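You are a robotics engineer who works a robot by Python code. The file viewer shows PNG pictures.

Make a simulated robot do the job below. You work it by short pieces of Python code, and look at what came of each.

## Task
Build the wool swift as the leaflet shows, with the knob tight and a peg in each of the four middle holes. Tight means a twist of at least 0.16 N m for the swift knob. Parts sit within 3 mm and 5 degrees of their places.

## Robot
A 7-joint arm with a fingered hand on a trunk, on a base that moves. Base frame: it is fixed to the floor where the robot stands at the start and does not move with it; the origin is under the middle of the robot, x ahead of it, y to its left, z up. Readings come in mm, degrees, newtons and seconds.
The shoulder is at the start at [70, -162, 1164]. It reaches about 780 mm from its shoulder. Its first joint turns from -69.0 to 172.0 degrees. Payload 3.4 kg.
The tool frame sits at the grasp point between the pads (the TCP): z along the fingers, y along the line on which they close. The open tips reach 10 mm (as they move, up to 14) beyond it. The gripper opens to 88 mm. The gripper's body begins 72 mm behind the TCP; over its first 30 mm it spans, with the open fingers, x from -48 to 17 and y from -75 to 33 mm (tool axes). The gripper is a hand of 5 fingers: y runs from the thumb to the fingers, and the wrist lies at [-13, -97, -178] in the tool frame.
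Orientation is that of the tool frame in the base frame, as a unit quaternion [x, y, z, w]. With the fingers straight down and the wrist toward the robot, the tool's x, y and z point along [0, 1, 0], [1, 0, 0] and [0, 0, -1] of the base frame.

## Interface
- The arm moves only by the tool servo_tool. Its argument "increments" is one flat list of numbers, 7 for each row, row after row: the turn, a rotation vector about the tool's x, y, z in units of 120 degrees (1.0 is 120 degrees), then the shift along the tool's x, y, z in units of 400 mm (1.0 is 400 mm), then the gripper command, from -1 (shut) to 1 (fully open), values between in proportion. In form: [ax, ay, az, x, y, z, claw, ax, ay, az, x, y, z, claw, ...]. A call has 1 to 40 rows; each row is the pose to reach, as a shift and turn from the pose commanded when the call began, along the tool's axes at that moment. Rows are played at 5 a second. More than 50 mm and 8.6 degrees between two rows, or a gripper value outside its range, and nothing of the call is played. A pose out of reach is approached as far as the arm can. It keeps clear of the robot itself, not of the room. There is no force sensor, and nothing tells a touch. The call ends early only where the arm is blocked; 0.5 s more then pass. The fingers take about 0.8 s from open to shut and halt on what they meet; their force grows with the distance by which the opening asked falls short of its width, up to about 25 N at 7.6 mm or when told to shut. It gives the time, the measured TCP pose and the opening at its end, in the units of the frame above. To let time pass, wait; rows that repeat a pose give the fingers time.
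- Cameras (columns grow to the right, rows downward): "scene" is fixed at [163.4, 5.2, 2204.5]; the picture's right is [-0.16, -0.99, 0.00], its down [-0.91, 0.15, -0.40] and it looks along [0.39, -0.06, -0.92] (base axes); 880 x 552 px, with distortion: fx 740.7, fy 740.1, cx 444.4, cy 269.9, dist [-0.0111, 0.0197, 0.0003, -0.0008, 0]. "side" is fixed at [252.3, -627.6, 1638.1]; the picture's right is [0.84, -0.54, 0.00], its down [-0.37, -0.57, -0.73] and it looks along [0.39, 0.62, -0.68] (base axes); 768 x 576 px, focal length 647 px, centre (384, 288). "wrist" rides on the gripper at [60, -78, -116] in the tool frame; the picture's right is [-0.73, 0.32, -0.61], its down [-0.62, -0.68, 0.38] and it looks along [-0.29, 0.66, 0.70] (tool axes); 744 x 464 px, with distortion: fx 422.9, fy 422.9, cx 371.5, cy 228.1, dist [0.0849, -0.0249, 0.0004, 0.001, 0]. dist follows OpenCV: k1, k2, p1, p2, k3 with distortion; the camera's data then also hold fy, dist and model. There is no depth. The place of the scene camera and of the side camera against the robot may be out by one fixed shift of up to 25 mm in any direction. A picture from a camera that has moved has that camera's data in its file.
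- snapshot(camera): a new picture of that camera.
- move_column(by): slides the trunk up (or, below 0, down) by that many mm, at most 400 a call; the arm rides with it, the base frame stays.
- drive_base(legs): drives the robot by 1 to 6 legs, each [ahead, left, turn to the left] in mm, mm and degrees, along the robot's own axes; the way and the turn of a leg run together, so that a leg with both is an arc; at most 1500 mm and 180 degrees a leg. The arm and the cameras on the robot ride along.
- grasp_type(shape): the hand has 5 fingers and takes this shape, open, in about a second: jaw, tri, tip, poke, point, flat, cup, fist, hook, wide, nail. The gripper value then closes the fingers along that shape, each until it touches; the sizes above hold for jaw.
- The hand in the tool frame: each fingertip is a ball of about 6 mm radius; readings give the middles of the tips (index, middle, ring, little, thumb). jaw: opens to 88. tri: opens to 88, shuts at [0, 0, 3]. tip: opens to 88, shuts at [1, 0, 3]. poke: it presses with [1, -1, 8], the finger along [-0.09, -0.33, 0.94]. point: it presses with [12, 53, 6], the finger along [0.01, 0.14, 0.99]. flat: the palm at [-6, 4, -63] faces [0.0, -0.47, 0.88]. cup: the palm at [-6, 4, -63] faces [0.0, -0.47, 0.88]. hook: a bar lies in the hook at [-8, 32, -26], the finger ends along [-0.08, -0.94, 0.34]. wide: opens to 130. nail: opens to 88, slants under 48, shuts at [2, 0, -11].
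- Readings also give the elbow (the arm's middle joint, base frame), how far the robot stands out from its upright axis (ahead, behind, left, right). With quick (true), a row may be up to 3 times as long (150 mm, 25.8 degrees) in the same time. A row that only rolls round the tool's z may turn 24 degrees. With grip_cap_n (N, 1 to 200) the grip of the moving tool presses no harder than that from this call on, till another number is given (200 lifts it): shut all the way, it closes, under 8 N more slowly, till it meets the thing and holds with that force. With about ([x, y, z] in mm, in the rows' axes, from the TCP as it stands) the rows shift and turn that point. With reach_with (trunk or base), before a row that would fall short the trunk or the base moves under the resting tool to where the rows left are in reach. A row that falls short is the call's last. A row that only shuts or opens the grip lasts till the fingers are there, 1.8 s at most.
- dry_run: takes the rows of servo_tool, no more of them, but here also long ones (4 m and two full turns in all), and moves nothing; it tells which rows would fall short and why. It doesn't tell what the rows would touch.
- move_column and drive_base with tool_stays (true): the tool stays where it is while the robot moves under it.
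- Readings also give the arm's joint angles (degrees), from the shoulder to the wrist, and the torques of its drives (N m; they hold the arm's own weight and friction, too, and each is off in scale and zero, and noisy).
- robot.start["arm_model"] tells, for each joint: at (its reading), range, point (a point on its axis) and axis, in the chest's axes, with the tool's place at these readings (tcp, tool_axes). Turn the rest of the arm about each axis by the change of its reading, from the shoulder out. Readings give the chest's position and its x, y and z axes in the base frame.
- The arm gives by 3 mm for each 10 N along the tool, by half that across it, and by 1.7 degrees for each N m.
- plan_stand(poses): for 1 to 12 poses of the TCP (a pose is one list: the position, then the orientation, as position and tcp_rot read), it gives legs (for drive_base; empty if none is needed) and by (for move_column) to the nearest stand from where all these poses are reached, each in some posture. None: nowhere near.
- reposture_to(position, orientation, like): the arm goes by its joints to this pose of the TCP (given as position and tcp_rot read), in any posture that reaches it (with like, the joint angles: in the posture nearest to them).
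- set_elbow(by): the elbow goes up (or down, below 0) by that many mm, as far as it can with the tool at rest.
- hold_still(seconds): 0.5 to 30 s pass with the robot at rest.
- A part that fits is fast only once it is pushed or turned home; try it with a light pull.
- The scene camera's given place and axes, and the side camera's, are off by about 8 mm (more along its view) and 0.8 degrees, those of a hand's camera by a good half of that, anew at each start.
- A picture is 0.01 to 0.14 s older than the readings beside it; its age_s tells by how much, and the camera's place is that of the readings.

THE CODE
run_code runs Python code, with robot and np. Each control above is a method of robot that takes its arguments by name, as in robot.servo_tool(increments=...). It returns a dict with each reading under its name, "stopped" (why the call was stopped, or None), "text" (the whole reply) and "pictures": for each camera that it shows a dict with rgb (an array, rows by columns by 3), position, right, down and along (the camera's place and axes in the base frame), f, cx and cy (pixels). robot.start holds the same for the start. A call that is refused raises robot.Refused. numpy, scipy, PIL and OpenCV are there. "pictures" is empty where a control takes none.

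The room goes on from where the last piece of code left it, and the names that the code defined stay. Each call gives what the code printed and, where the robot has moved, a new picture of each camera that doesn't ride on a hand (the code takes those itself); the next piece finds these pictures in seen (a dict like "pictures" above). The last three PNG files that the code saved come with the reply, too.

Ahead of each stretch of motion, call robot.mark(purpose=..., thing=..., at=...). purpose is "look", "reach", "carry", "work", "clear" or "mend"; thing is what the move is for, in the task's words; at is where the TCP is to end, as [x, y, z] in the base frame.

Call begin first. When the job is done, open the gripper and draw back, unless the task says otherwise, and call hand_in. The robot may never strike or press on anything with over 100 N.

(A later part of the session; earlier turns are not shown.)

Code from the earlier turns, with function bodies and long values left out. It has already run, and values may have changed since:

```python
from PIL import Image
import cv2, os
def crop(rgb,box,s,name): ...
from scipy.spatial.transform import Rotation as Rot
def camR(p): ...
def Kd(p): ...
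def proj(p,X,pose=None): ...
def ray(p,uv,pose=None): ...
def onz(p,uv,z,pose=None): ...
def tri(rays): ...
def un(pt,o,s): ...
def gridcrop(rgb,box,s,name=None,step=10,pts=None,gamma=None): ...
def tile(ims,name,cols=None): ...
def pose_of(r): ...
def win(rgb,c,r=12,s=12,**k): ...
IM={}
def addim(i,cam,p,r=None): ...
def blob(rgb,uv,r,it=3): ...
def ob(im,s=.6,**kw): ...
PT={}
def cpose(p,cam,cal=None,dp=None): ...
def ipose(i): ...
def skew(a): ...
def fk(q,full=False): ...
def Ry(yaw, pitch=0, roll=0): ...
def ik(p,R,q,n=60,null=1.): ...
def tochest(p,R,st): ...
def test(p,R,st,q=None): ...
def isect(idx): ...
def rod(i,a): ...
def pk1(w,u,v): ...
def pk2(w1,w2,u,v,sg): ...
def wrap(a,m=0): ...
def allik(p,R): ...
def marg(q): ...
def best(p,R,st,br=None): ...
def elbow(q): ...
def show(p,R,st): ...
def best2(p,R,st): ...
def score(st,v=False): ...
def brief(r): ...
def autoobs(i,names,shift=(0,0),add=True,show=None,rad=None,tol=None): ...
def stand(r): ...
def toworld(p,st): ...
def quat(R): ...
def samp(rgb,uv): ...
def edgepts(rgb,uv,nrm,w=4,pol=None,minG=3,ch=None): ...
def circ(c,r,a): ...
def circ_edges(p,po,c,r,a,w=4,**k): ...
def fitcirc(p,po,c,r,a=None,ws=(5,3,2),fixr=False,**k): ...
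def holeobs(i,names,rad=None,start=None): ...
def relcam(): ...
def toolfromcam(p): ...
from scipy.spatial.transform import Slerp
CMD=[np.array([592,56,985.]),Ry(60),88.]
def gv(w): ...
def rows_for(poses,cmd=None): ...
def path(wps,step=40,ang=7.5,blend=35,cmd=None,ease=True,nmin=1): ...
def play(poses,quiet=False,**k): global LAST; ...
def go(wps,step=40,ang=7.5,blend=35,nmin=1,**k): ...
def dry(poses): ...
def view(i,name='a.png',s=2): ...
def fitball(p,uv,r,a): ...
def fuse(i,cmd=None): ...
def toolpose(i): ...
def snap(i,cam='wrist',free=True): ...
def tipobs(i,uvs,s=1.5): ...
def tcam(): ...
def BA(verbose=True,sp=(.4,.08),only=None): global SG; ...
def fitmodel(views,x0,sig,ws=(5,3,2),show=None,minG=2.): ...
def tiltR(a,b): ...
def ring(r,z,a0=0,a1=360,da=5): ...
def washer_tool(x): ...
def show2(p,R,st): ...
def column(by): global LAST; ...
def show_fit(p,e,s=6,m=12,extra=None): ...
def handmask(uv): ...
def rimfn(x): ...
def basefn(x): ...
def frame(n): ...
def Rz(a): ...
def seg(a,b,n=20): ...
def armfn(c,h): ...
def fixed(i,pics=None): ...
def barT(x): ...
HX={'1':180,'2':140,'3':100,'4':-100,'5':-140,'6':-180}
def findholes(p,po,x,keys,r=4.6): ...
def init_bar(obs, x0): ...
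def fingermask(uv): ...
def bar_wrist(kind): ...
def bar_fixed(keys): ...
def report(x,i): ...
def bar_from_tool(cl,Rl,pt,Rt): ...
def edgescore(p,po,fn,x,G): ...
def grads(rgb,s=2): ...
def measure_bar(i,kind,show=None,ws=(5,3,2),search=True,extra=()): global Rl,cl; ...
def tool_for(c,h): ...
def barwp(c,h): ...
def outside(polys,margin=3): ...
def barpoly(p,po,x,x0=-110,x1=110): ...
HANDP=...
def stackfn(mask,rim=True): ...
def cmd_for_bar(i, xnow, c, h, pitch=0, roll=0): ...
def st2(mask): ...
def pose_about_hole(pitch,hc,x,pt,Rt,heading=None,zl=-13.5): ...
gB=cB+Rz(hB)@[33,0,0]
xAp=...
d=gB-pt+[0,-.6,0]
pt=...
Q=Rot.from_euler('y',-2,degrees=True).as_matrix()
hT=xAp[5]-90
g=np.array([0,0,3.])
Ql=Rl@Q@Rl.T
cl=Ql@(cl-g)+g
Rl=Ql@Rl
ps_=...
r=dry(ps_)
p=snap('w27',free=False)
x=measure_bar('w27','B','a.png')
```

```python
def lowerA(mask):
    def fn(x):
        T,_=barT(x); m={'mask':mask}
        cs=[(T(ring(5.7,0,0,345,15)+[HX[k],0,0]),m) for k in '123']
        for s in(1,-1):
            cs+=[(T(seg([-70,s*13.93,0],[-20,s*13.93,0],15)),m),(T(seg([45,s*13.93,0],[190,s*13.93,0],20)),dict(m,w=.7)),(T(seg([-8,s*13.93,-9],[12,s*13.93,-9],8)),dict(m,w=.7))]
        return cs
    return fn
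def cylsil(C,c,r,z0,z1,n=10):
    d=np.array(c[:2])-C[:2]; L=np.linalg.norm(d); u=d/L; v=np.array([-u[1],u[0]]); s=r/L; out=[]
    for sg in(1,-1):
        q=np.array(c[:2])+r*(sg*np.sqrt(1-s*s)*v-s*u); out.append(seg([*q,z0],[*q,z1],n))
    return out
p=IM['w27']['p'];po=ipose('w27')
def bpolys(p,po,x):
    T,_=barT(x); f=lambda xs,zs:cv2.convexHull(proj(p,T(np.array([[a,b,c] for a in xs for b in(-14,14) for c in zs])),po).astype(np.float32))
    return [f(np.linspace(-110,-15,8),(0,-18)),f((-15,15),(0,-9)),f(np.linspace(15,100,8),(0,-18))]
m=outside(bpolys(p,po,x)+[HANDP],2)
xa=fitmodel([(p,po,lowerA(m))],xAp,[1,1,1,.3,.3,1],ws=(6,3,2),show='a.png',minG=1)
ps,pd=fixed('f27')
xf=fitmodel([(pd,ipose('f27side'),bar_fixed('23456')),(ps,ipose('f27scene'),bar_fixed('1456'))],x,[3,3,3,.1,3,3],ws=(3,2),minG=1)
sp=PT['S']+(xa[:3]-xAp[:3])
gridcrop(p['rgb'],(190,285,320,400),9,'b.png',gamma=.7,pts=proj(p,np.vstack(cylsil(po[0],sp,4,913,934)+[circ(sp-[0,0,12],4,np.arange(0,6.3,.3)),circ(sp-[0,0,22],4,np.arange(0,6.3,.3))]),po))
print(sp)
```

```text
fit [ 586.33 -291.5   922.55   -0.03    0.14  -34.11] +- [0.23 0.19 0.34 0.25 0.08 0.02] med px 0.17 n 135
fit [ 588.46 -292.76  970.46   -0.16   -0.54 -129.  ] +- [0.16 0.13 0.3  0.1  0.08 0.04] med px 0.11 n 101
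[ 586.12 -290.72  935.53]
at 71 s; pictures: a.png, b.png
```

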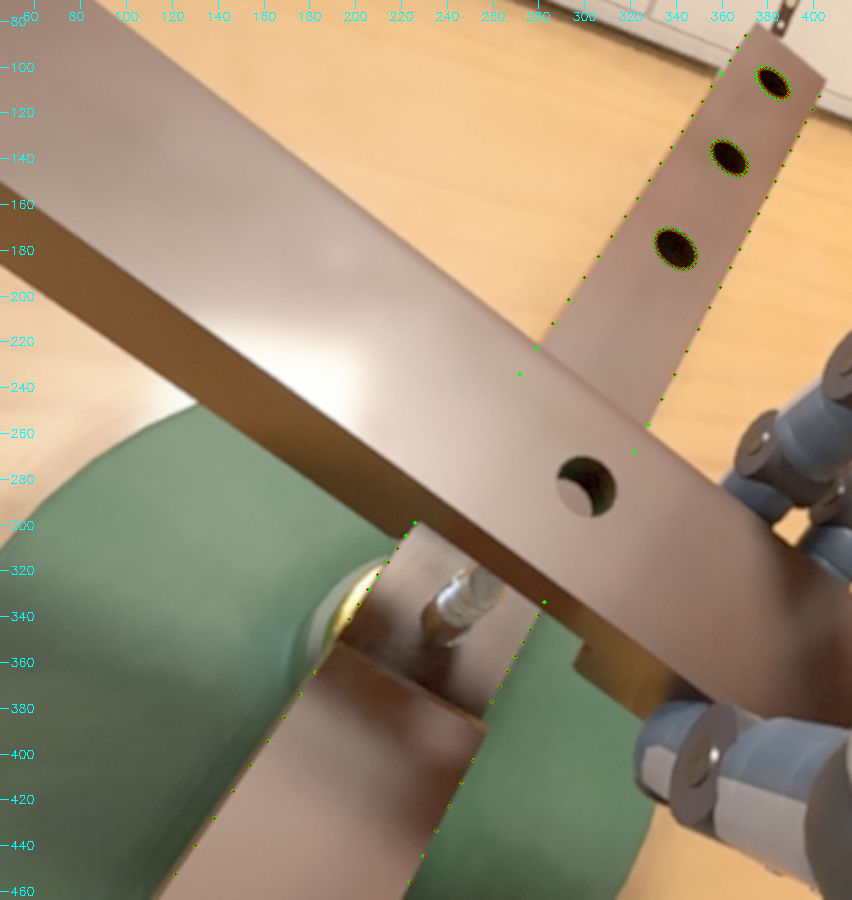

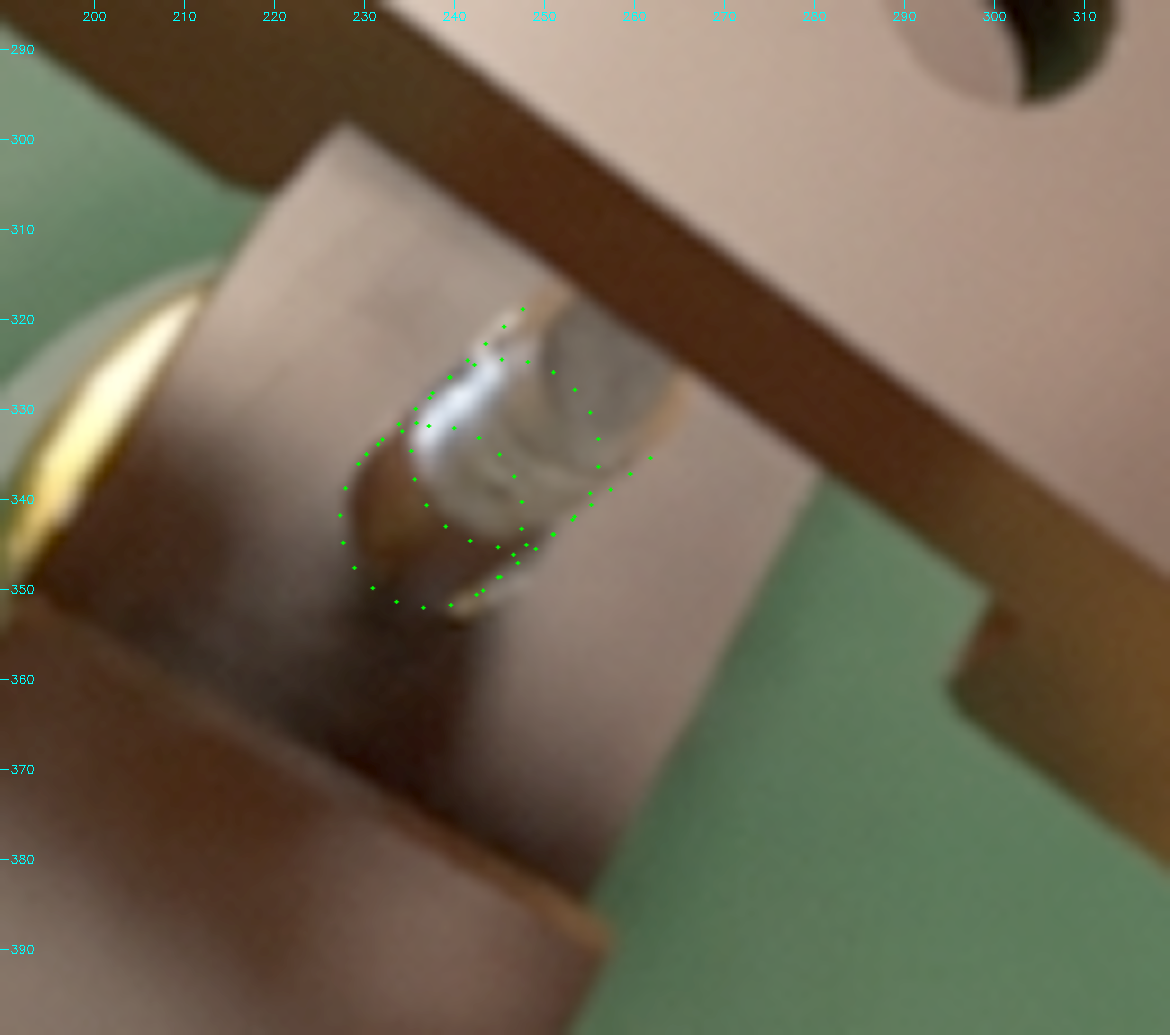

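```python
tp=onz(p,(257.2,324.5),sp[2],po); print(tp,sp)
tp=(tp+sp)/2
a,b=cmd_for_bar('w27',x,tp+[0,0,12.5],xa[5]-90,pitch=.3)
go([(a,b,0)],step=7,ang=1.6,nmin=3)
p=snap('w28',free=False); x=measure_bar('w28','B'); po=ipose('w28')
m=outside(bpolys(p,po,x)+[HANDP],2)
xa=fitmodel([(p,po,lowerA(m))],xAp,[1,1,1,.3,.3,1],ws=(6,3,2),minG=1)
sp=tp-xa_prev[:3]+xa[:3] if 'xa_prev' in globals() else PT['S']+(xa[:3]-xAp[:3])
T,_=barT(x); print('hole bottom',T([0,0,-9]),'tip',sp)
gridcrop(p['rgb'],(210,255,340,385),8,'b.png',gamma=.7,pts=proj(p,np.vstack(cylsil(po[0],sp,4,913,934)+[circ(sp-[0,0,12],4,np.arange(0,6.3,.3)),circ(sp-[0,0,22],4,np.arange(0,6.3,.3))]),po))
```

```text
[ 586.47 -290.96  935.53] [ 586.12 -290.72  935.53]
t 72.3 p [ 566.8 -319.4  941.3] yaw -29.65 z [3.73 5.87] w 17.7 stop None
   q [-50.2, 47.9, 17.6, 94.0, 18.7, -25.5, 65.5] tq [-1.06, 6.9, 4.02, 1.86, -0.2, 0.53, 0.0] base [216.2, 107.5, 14.7] chest [220.1, 106.0, 1425.4] elb [251.9, -289.7, 1276.0]
   err [-0.64 -1.33  1.86] [-0.18  0.04 -0.06] tips [[7.6, 15.7, 2.9], [-8.5, 16.4, 2.6], [0.2, -18.7, 2.8]]
search (np.float64(-3.499999999999999), np.float64(0.0))
fit [ 582.5  -291.5   948.45    0.24    0.49 -120.33] +- [0.1  0.1  0.23 0.13 0.17 0.11] med px 0.07 n 131
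tool [ 566.85 -319.97  941.48] bar centre in tool [33.1  -0.42 -2.95] bar x in tool (deg) [-0.72 -6.52] bar y z-comp 0.0
fit [ 585.36 -291.36  921.87    0.04    0.21  -34.06] +- [0.23 0.17 0.26 0.27 0.06 0.02] med px 0.13 n 133
hole bottom [[ 582.58 -291.45  939.45]] tip [ 585.15 -290.58  934.86]
at 72 s; pictures: scene, side, b.png
```

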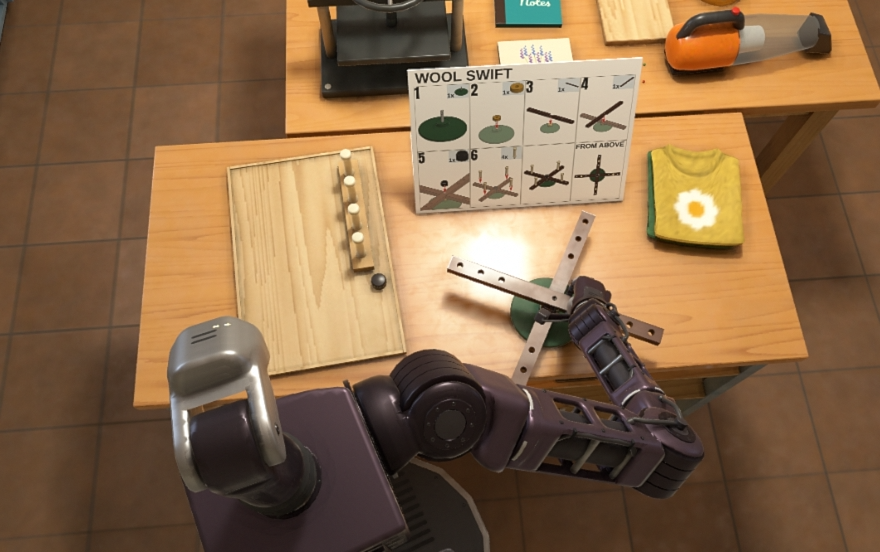

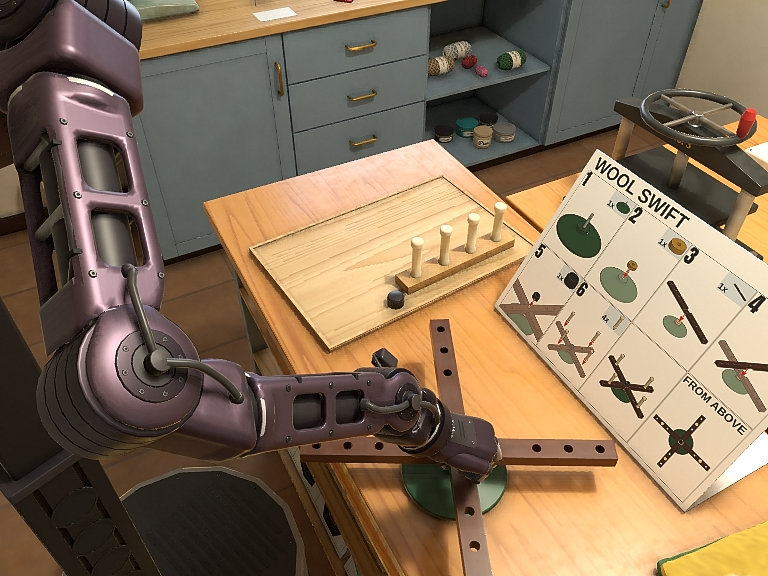

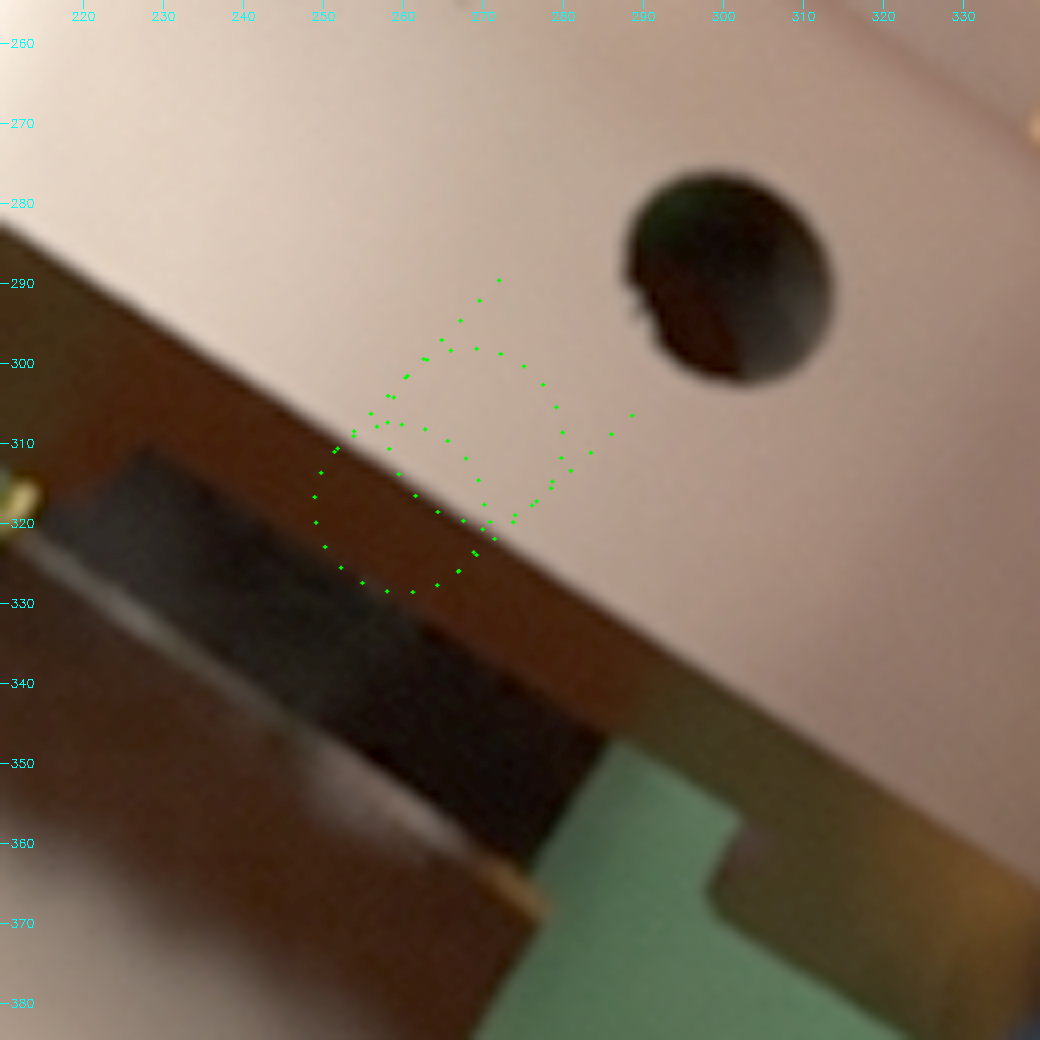

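```python
for k in range(3):
    p=snap('tmp',free=False); x=measure_bar('tmp','B')
ps,pd=fixed('f28')
xf=fitmodel([(pd,ipose('f28side'),bar_fixed('23456')),(ps,ipose('f28scene'),bar_fixed('1456'))],x,[3,3,3,.1,3,3],ws=(3,2),minG=1)
```

```text
search (np.float64(1.7763568394002505e-15), np.float64(0.0))
fit [ 582.51 -291.5   948.43    0.24    0.5  -120.32] +- [0.1  0.11 0.23 0.13 0.17 0.11] med px 0.07 n 131
tool [ 566.85 -319.97  941.48] bar centre in tool [33.1  -0.41 -2.93] bar x in tool (deg) [-0.71 -6.5 ] bar y z-comp 0.0
search (np.float64(1.7763568394002505e-15), np.float64(0.0))
fit [ 582.51 -291.5   948.44    0.24    0.49 -120.32] +- [0.1  0.1  0.23 0.13 0.17 0.11] med px 0.07 n 131
tool [ 566.85 -319.97  941.48] bar centre in tool [33.09 -0.41 -2.94] bar x in tool (deg) [-0.71 -6.51] bar y z-comp -0.0
search (np.float64(1.7763568394002505e-15), np.float64(0.0))
fit [ 582.51 -291.5   948.44    0.23    0.5  -120.32] +- [0.1  0.1  0.23 0.13 0.17 0.11] med px 0.08 n 131
tool [ 566.85 -319.97  941.48] bar centre in tool [33.09 -0.41 -2.94] bar x in tool (deg) [-0.71 -6.51] bar y z-comp 0.01
fit [ 582.96 -291.56  948.8     0.23    0.74 -120.14] +- [0.16 0.13 0.32 0.1  0.09 0.04] med px 0.08 n 93
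at 72 s; pictures: none, as the robot has not moved
```

```python
OFF=np.array([-.04,.66,12.98]); tp=xa[:3]+OFF
a,b=cmd_for_bar('w28',x,tp+[0,0,11.5],xa[5]-90+.8,pitch=0)
sl=Slerp([0,1],Rot.from_matrix([CMD[1],b])); c=CMD[0].copy()
play([(c+(a-c)*f,sl(f).as_matrix(),0) for f in (.08,.27,.5,.73,.92,1)])
def look_cross(i):
    global p,x,xa,po,tp,T
    p=snap(i,free=False); x=measure_bar(i,'B'); po=ipose(i)
    m=outside(bpolys(p,po,x)+[HANDP],2)
    xa=fitmodel([(p,po,lowerA(m))],xa,[1,1,1,.3,.3,2],ws=(8,5,3,2),minG=1,show='a.png')
    tp=xa[:3]+OFF; T,_=barT(x); print('hole bottom - tip',T([0,0,-9])[0]-tp,'angle',x[5]-xa[5]+90,'top-top',x[2]-xa[2])
    gridcrop(p['rgb'],(190,220,400,420),5,'b.png',gamma=.7)
look_cross('w29')
```

```text
t 73.9 p [ 568.  -319.3  941. ] yaw -32.41 z [3.81 5.88] w 17.7 stop None
   q [-48.6, 46.2, 18.0, 94.7, 17.6, -28.8, 66.3] tq [-0.75, 7.39, 3.92, 2.01, -0.13, 0.52, 0.03] base [216.2, 107.5, 14.7] chest [219.7, 106.2, 1425.4] elb [251.9, -287.5, 1267.1]
   err [-0.76 -2.84  3.36] [ 0.31 -0.23  0.12] tips [[8.4, 16.2, 2.8], [-8.5, 16.4, 2.6], [-1.1, -17.6, 1.6]]
search (np.float64(-2.0999999999999988), np.float64(0.0))
fit [ 583.73 -290.93  947.14    0.01    0.11 -121.29] +- [0.09 0.11 0.23 0.14 0.23 0.14] med px 0.06 n 124
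tool [ 567.71 -319.05  940.56] bar centre in tool [32.88 -1.53 -2.63] bar x in tool (deg) [ 1.11 -6.81] bar y z-comp 0.2
fit [ 585.55 -291.82  923.18    0.09    0.23  -34.14] +- [0.23 0.18 0.27 0.27 0.07 0.02] med px 0.15 n 130
hole bottom - tip [-1.77  0.24  1.98] angle 2.8577153335960475 top-top 23.96483627684529
at 74 s; pictures: scene, side, a.png, b.png
```

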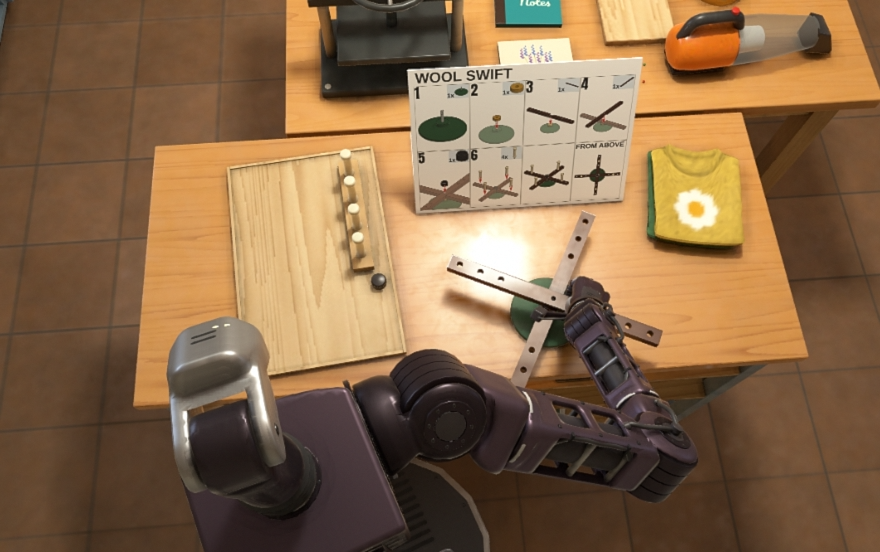

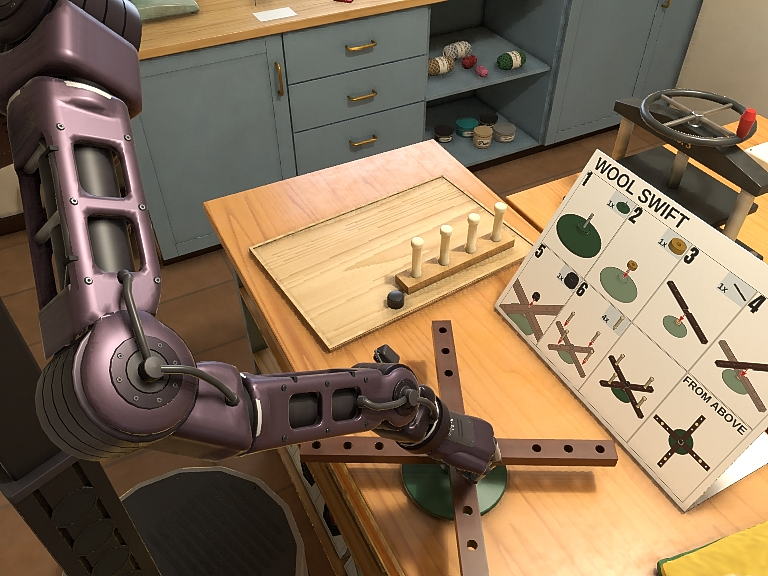

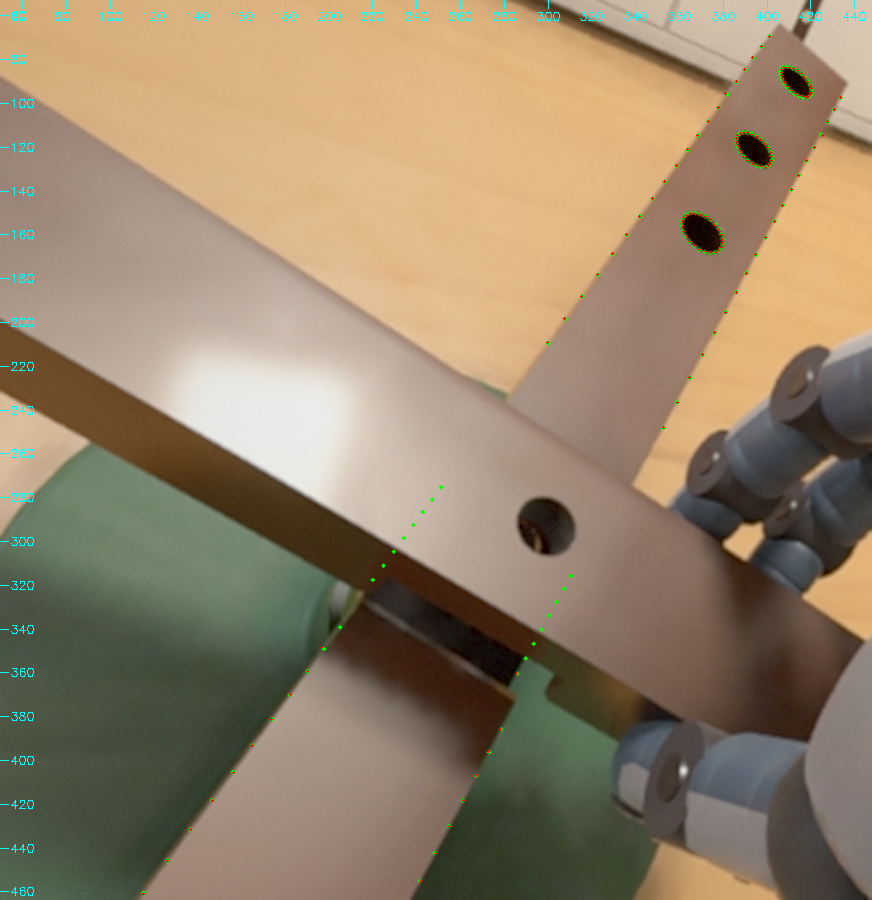

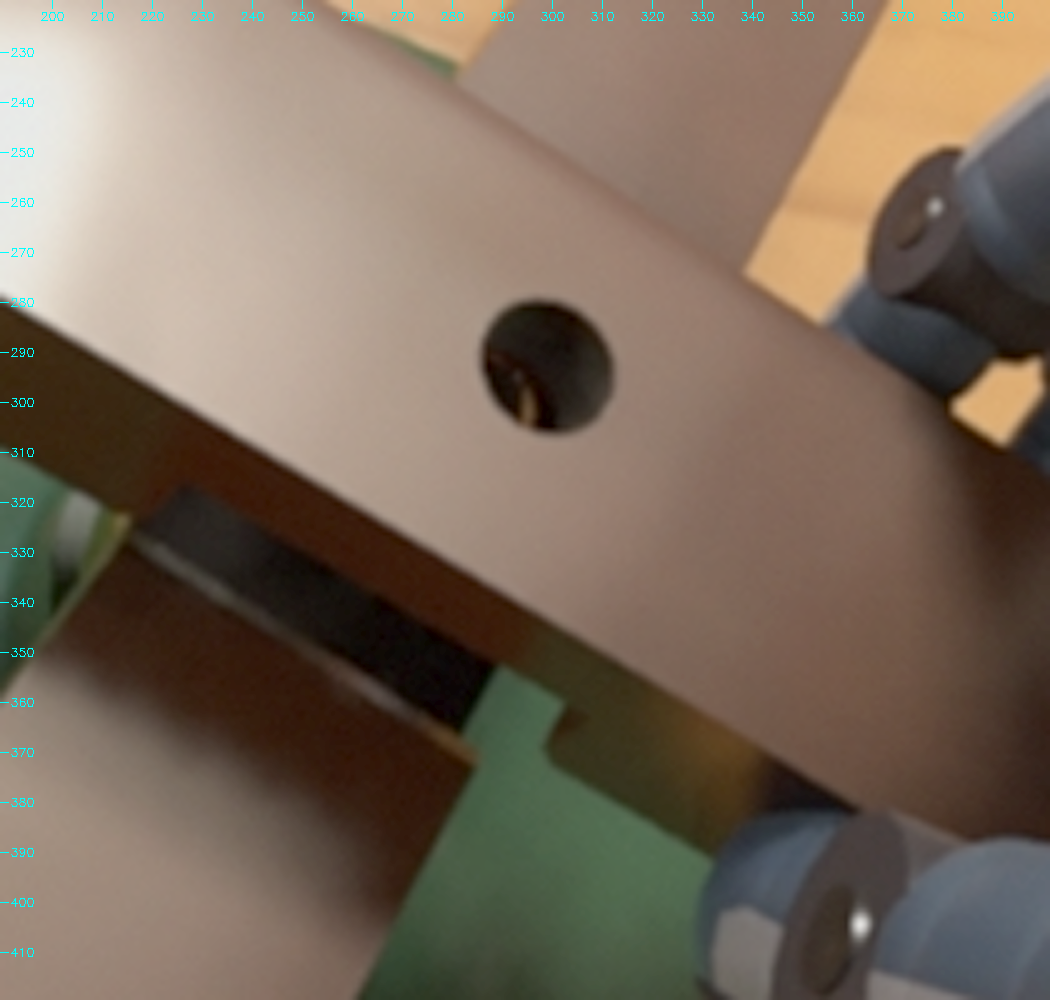

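```python
c=CMD[0]+[1.9,-.2,0]
play([(c-[.6,0,0],CMD[1],0)]+[(c-[0,0,dz],CMD[1],0) for dz in (.6,1.8,3.2,4.6)])
look_cross('w30')
```

```text
t 75.1 p [ 569.2 -318.7  935.3] yaw -32.35 z [3.81 5.89] w 17.9 stop None
   q [-47.3, 46.2, 17.0, 93.2, 17.7, -28.1, 66.0] tq [-0.8, 7.81, 4.11, 2.09, -0.13, 0.53, 0.03] base [216.2, 107.5, 14.7] chest [220.0, 106.0, 1425.4] elb [257.5, -285.7, 1262.1]
   err [-1.46 -2.04  2.26] [ 0.31 -0.23  0.18] tips [[8.4, 16.2, 2.8], [-8.5, 16.4, 2.6], [-1.1, -17.6, 1.6]]
search (np.float64(-0.6999999999999984), np.float64(1.0))
fit [ 584.83 -290.62  942.25    0.19    0.23 -121.04] +- [0.09 0.11 0.23 0.14 0.23 0.14] med px 0.06 n 123
tool [ 569.21 -318.93  935.34] bar centre in tool [32.88 -1.9  -2.95] bar x in tool (deg) [ 1.23 -6.71] bar y z-comp 0.05
fit [ 584.67 -290.98  922.86    0.16    0.21  -34.06] +- [0.22 0.18 0.26 0.27 0.06 0.02] med px 0.14 n 128
hole bottom - tip [ 0.25 -0.29 -2.59] angle 3.025117784772732 top-top 19.39084766422934
at 75 s; pictures: scene, side, a.png, b.png
```

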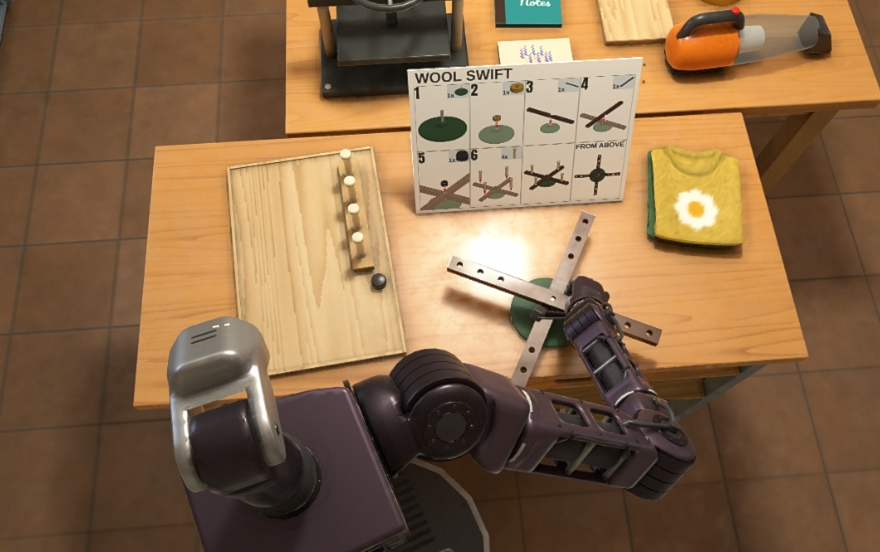

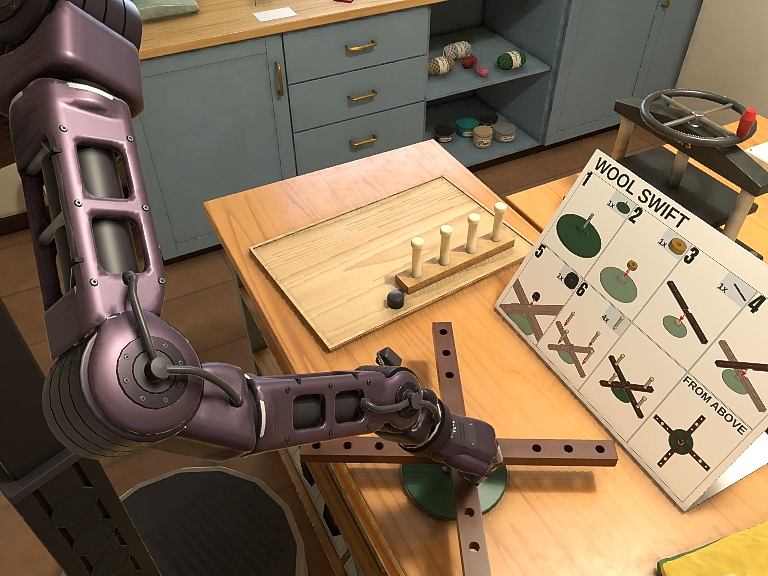

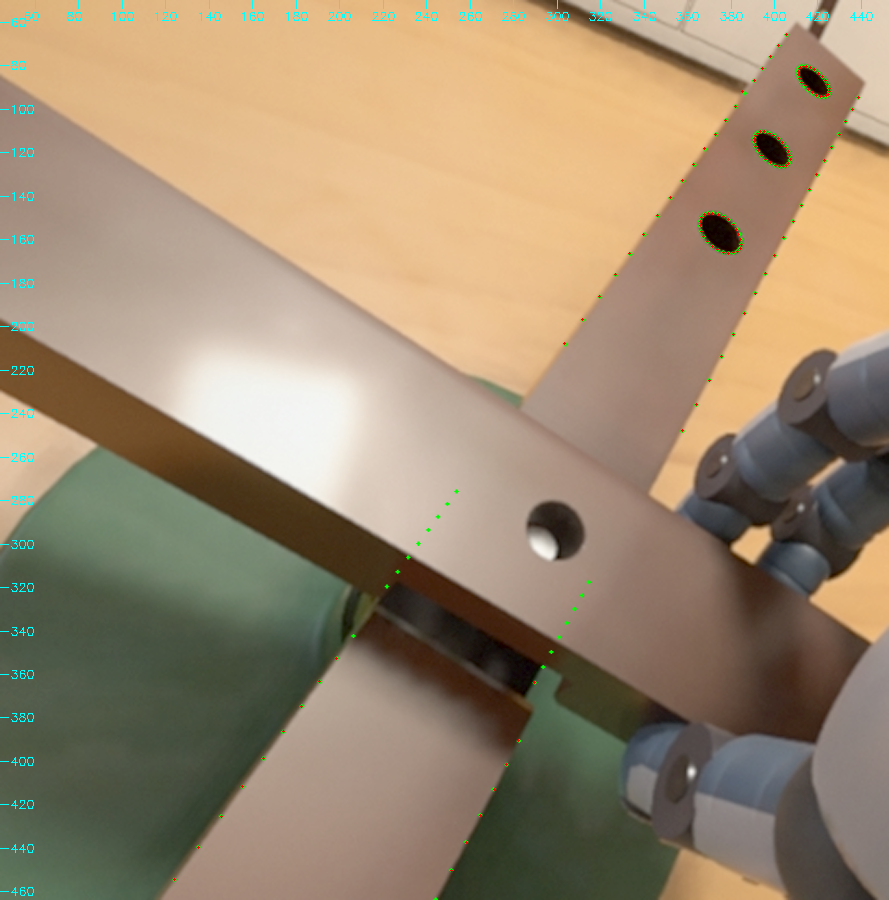

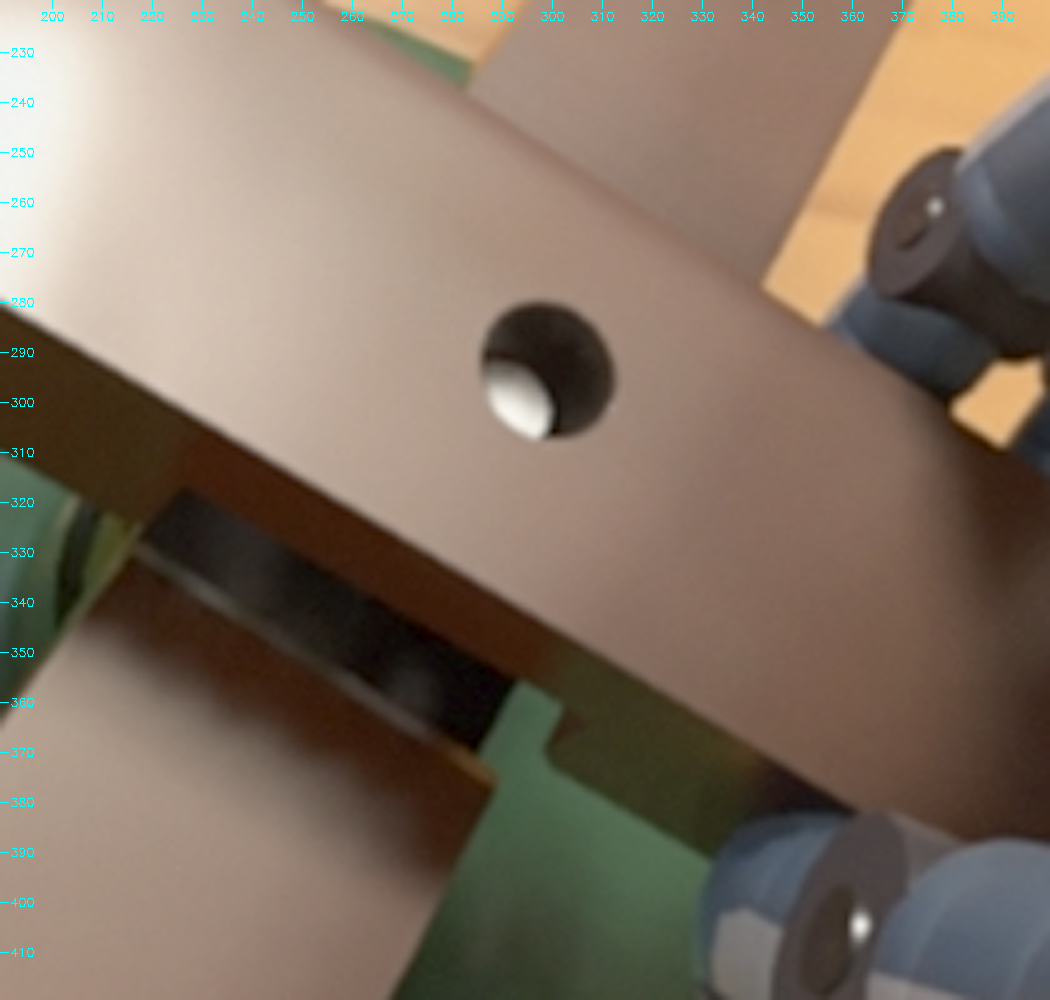

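```python
pt,Rt=toolpose('w30'); h=T([0,0,-4.5])[0]
a,Q=pose_about_hole(-.3,h+[-.2,.3,0],x,pt,Rt,heading=xa[5]-90,zl=-4.5); a=CMD[0]+(a-pt); b=Q@CMD[1]
sl=Slerp([0,1],Rot.from_matrix([CMD[1],b])); c=CMD[0].copy()
play([(c+(a-c)*f-[0,0,dz],sl(f).as_matrix(),0) for f,dz in ((.15,.5),(.45,1.2),(.75,2.2),(.95,3.6),(1,5.4),(1,7))])
look_cross('w31')
```

```text
t 76.7 p [ 567.7 -316.8  928.9] yaw -35.01 z [3.39 5.38] w 18.9 stop None
   q [-45.0, 43.8, 16.9, 93.2, 15.7, -31.3, 66.7] tq [-0.32, 7.59, 4.57, 2.11, -0.36, 0.44, 0.09] base [216.2, 107.5, 14.7] chest [219.6, 106.4, 1425.4] elb [254.1, -278.7, 1248.4]
   err [-1.27 -1.29  2.57] [ 0.3  -0.    0.55] tips [[4.2, 16.4, 2.7], [-8.3, 14.8, 2.4], [-0.2, -17.8, 2.1]]
search (np.float64(4.200000000000003), np.float64(0.0))
fit [ 586.6  -290.63  934.75   -0.17   -0.54 -128.07] +- [0.11 0.15 0.3  0.14 0.28 0.16] med px 0.06 n 118
tool [ 567.37 -317.02  928.7 ] bar centre in tool [33.12  0.54 -2.42] bar x in tool (deg) [-3.   -6.82] bar y z-comp -0.48
fit [ 584.58 -291.11  922.82    0.14    0.22  -34.72] +- [0.2  0.18 0.23 0.27 0.06 0.02] med px 0.12 n 129
hole bottom - tip [  1.99  -0.23 -10.05] angle -3.3499104148981473 top-top 11.92985236852212
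at 77 s; pictures: scene, side, a.png, b.png
```

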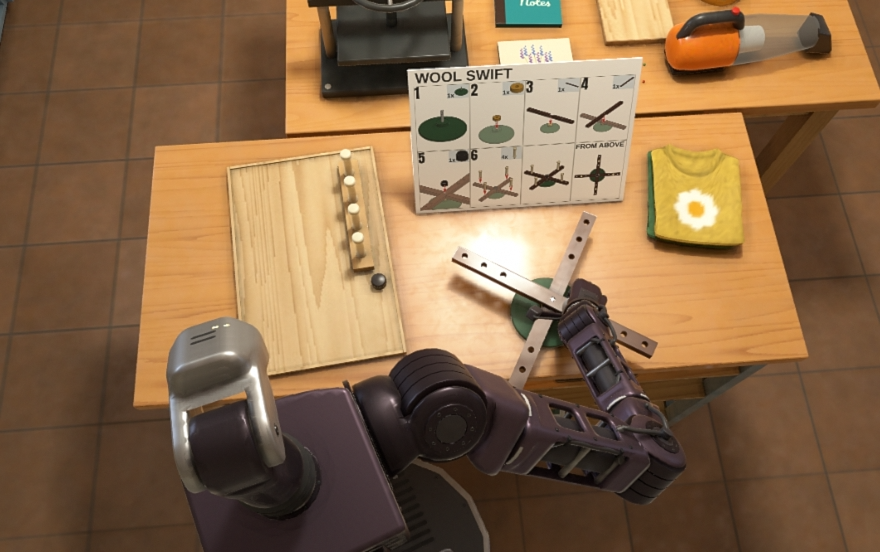

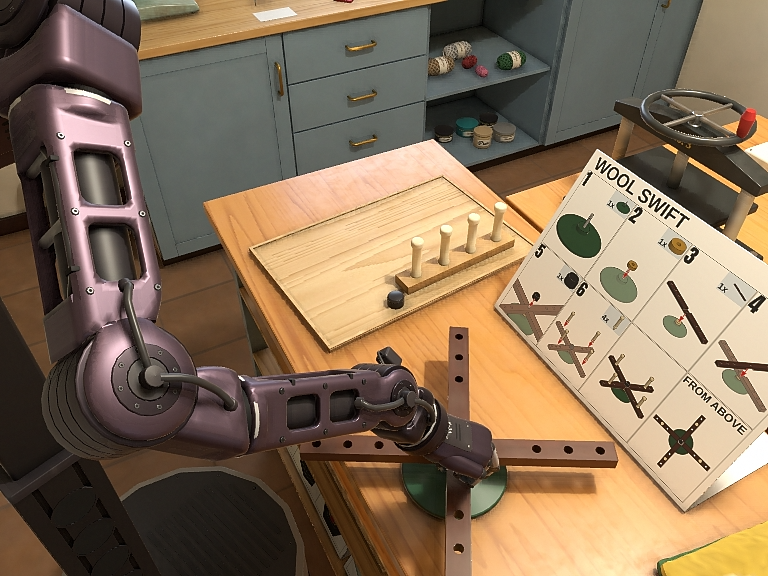

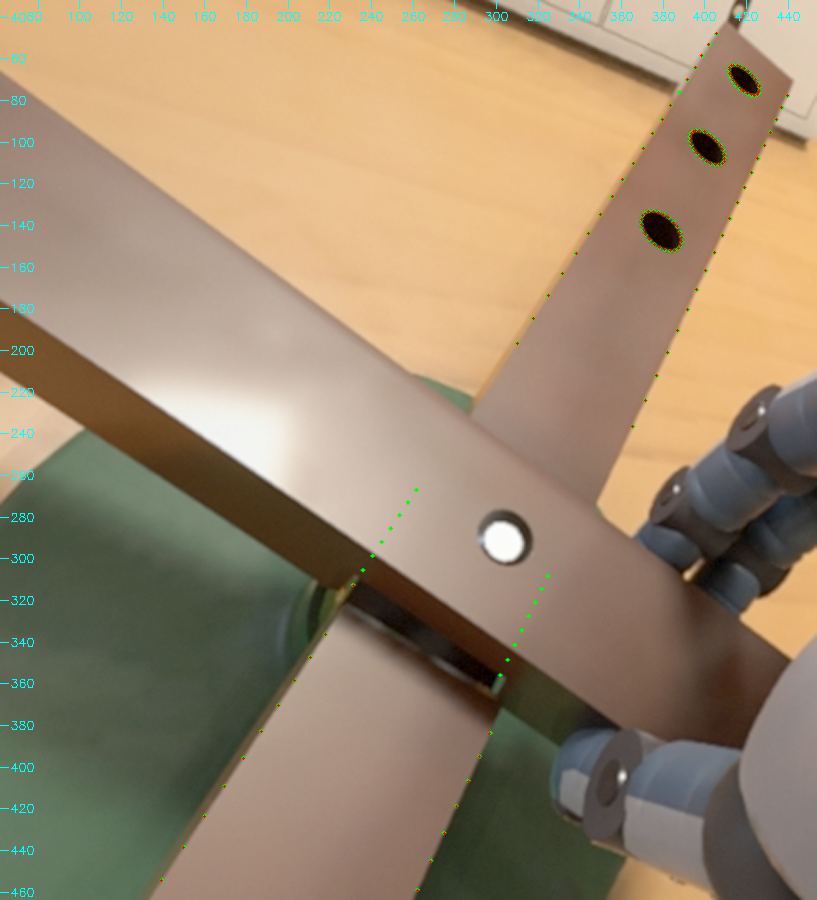

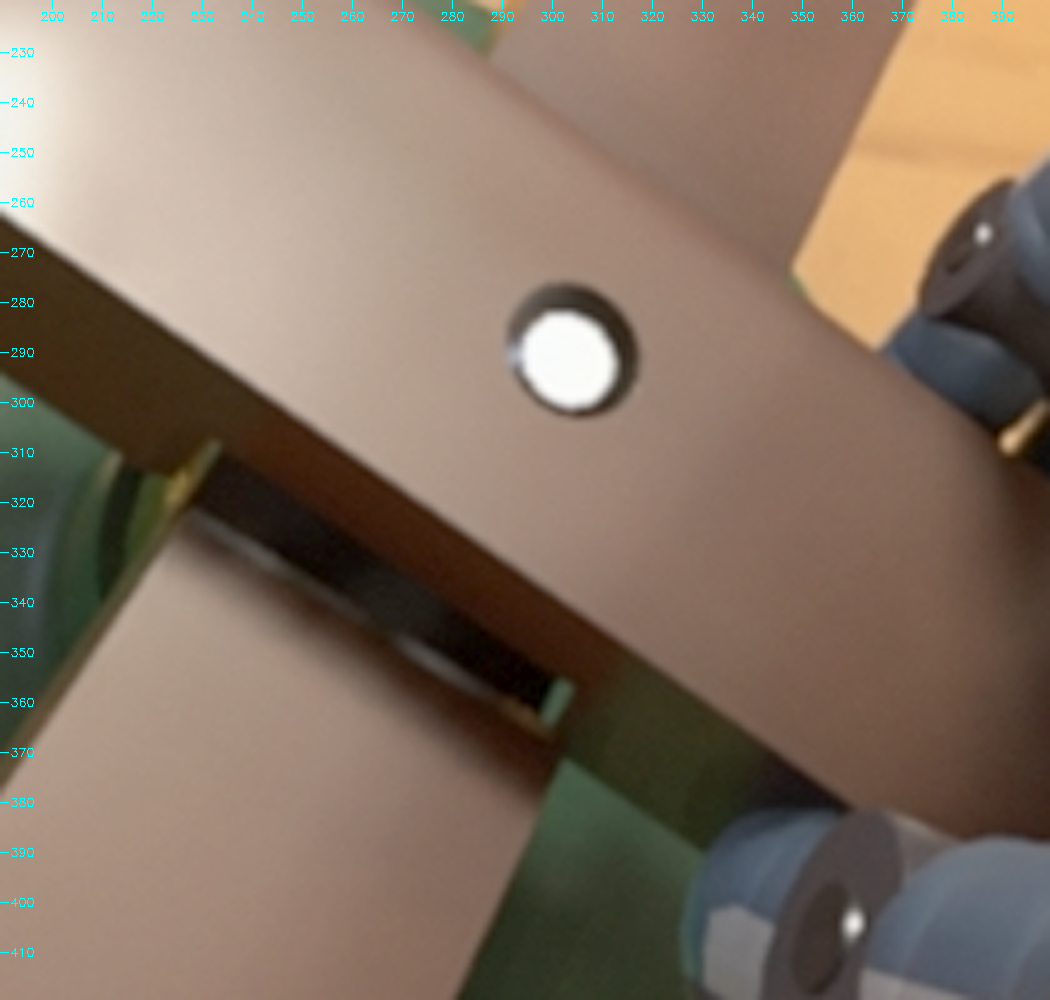

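```python
pt,Rt=toolpose('w31'); h=T([0,0,-4.5])[0]
a,Q=pose_about_hole(-.5,h+[-.5,0,0],x,pt,Rt,heading=x[5]+1.2,zl=-4.5); a=CMD[0]+(a-pt); b=Q@CMD[1]
sl=Slerp([0,1],Rot.from_matrix([CMD[1],b])); c=CMD[0].copy()
play([(c+(a-c)*f-[0,0,dz],sl(f).as_matrix(),0) for f,dz in ((.3,.5),(.7,1.4),(1,2.8),(1,4.4),(1,6))])
look_cross('w32')
```

```text
t 77.9 p [ 569.1 -317.9  923.6] yaw -34.50 z [3.37 5.14] w 17.9 stop None
   q [-44.3, 44.0, 16.0, 91.7, 15.7, -30.0, 66.1] tq [-0.84, 7.41, 3.66, 1.81, -0.17, 0.37, 0.01] base [216.2, 107.5, 14.7] chest [219.7, 106.5, 1425.4] elb [258.1, -277.1, 1250.0]
   err [ 0.07 -1.99  3.29] [ 0.1   0.13 -0.15] tips [[5.8, 16.0, 3.4], [-8.8, 16.0, 3.1], [-0.9, -17.6, 1.0]]
search (np.float64(-1.3999999999999986), np.float64(2.0))
fit [ 586.13 -292.03  931.28   -0.27    2.32 -125.73] +- [0.09 0.13 0.26 0.12 0.22 0.13] med px 0.09 n 130
tool [ 568.6  -318.05  923.79] bar centre in tool [32.   -0.28 -4.04] bar x in tool (deg) [-1.28 -3.91] bar y z-comp -0.06
fit [ 585.02 -291.03  922.72    0.2     0.22  -34.83] +- [0.2  0.17 0.22 0.27 0.05 0.02] med px 0.12 n 128
hole bottom - tip [  1.33  -1.34 -13.4 ] angle -0.9015012773751039 top-top 8.567634681752452
at 78 s; pictures: scene, side, a.png, b.png
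```

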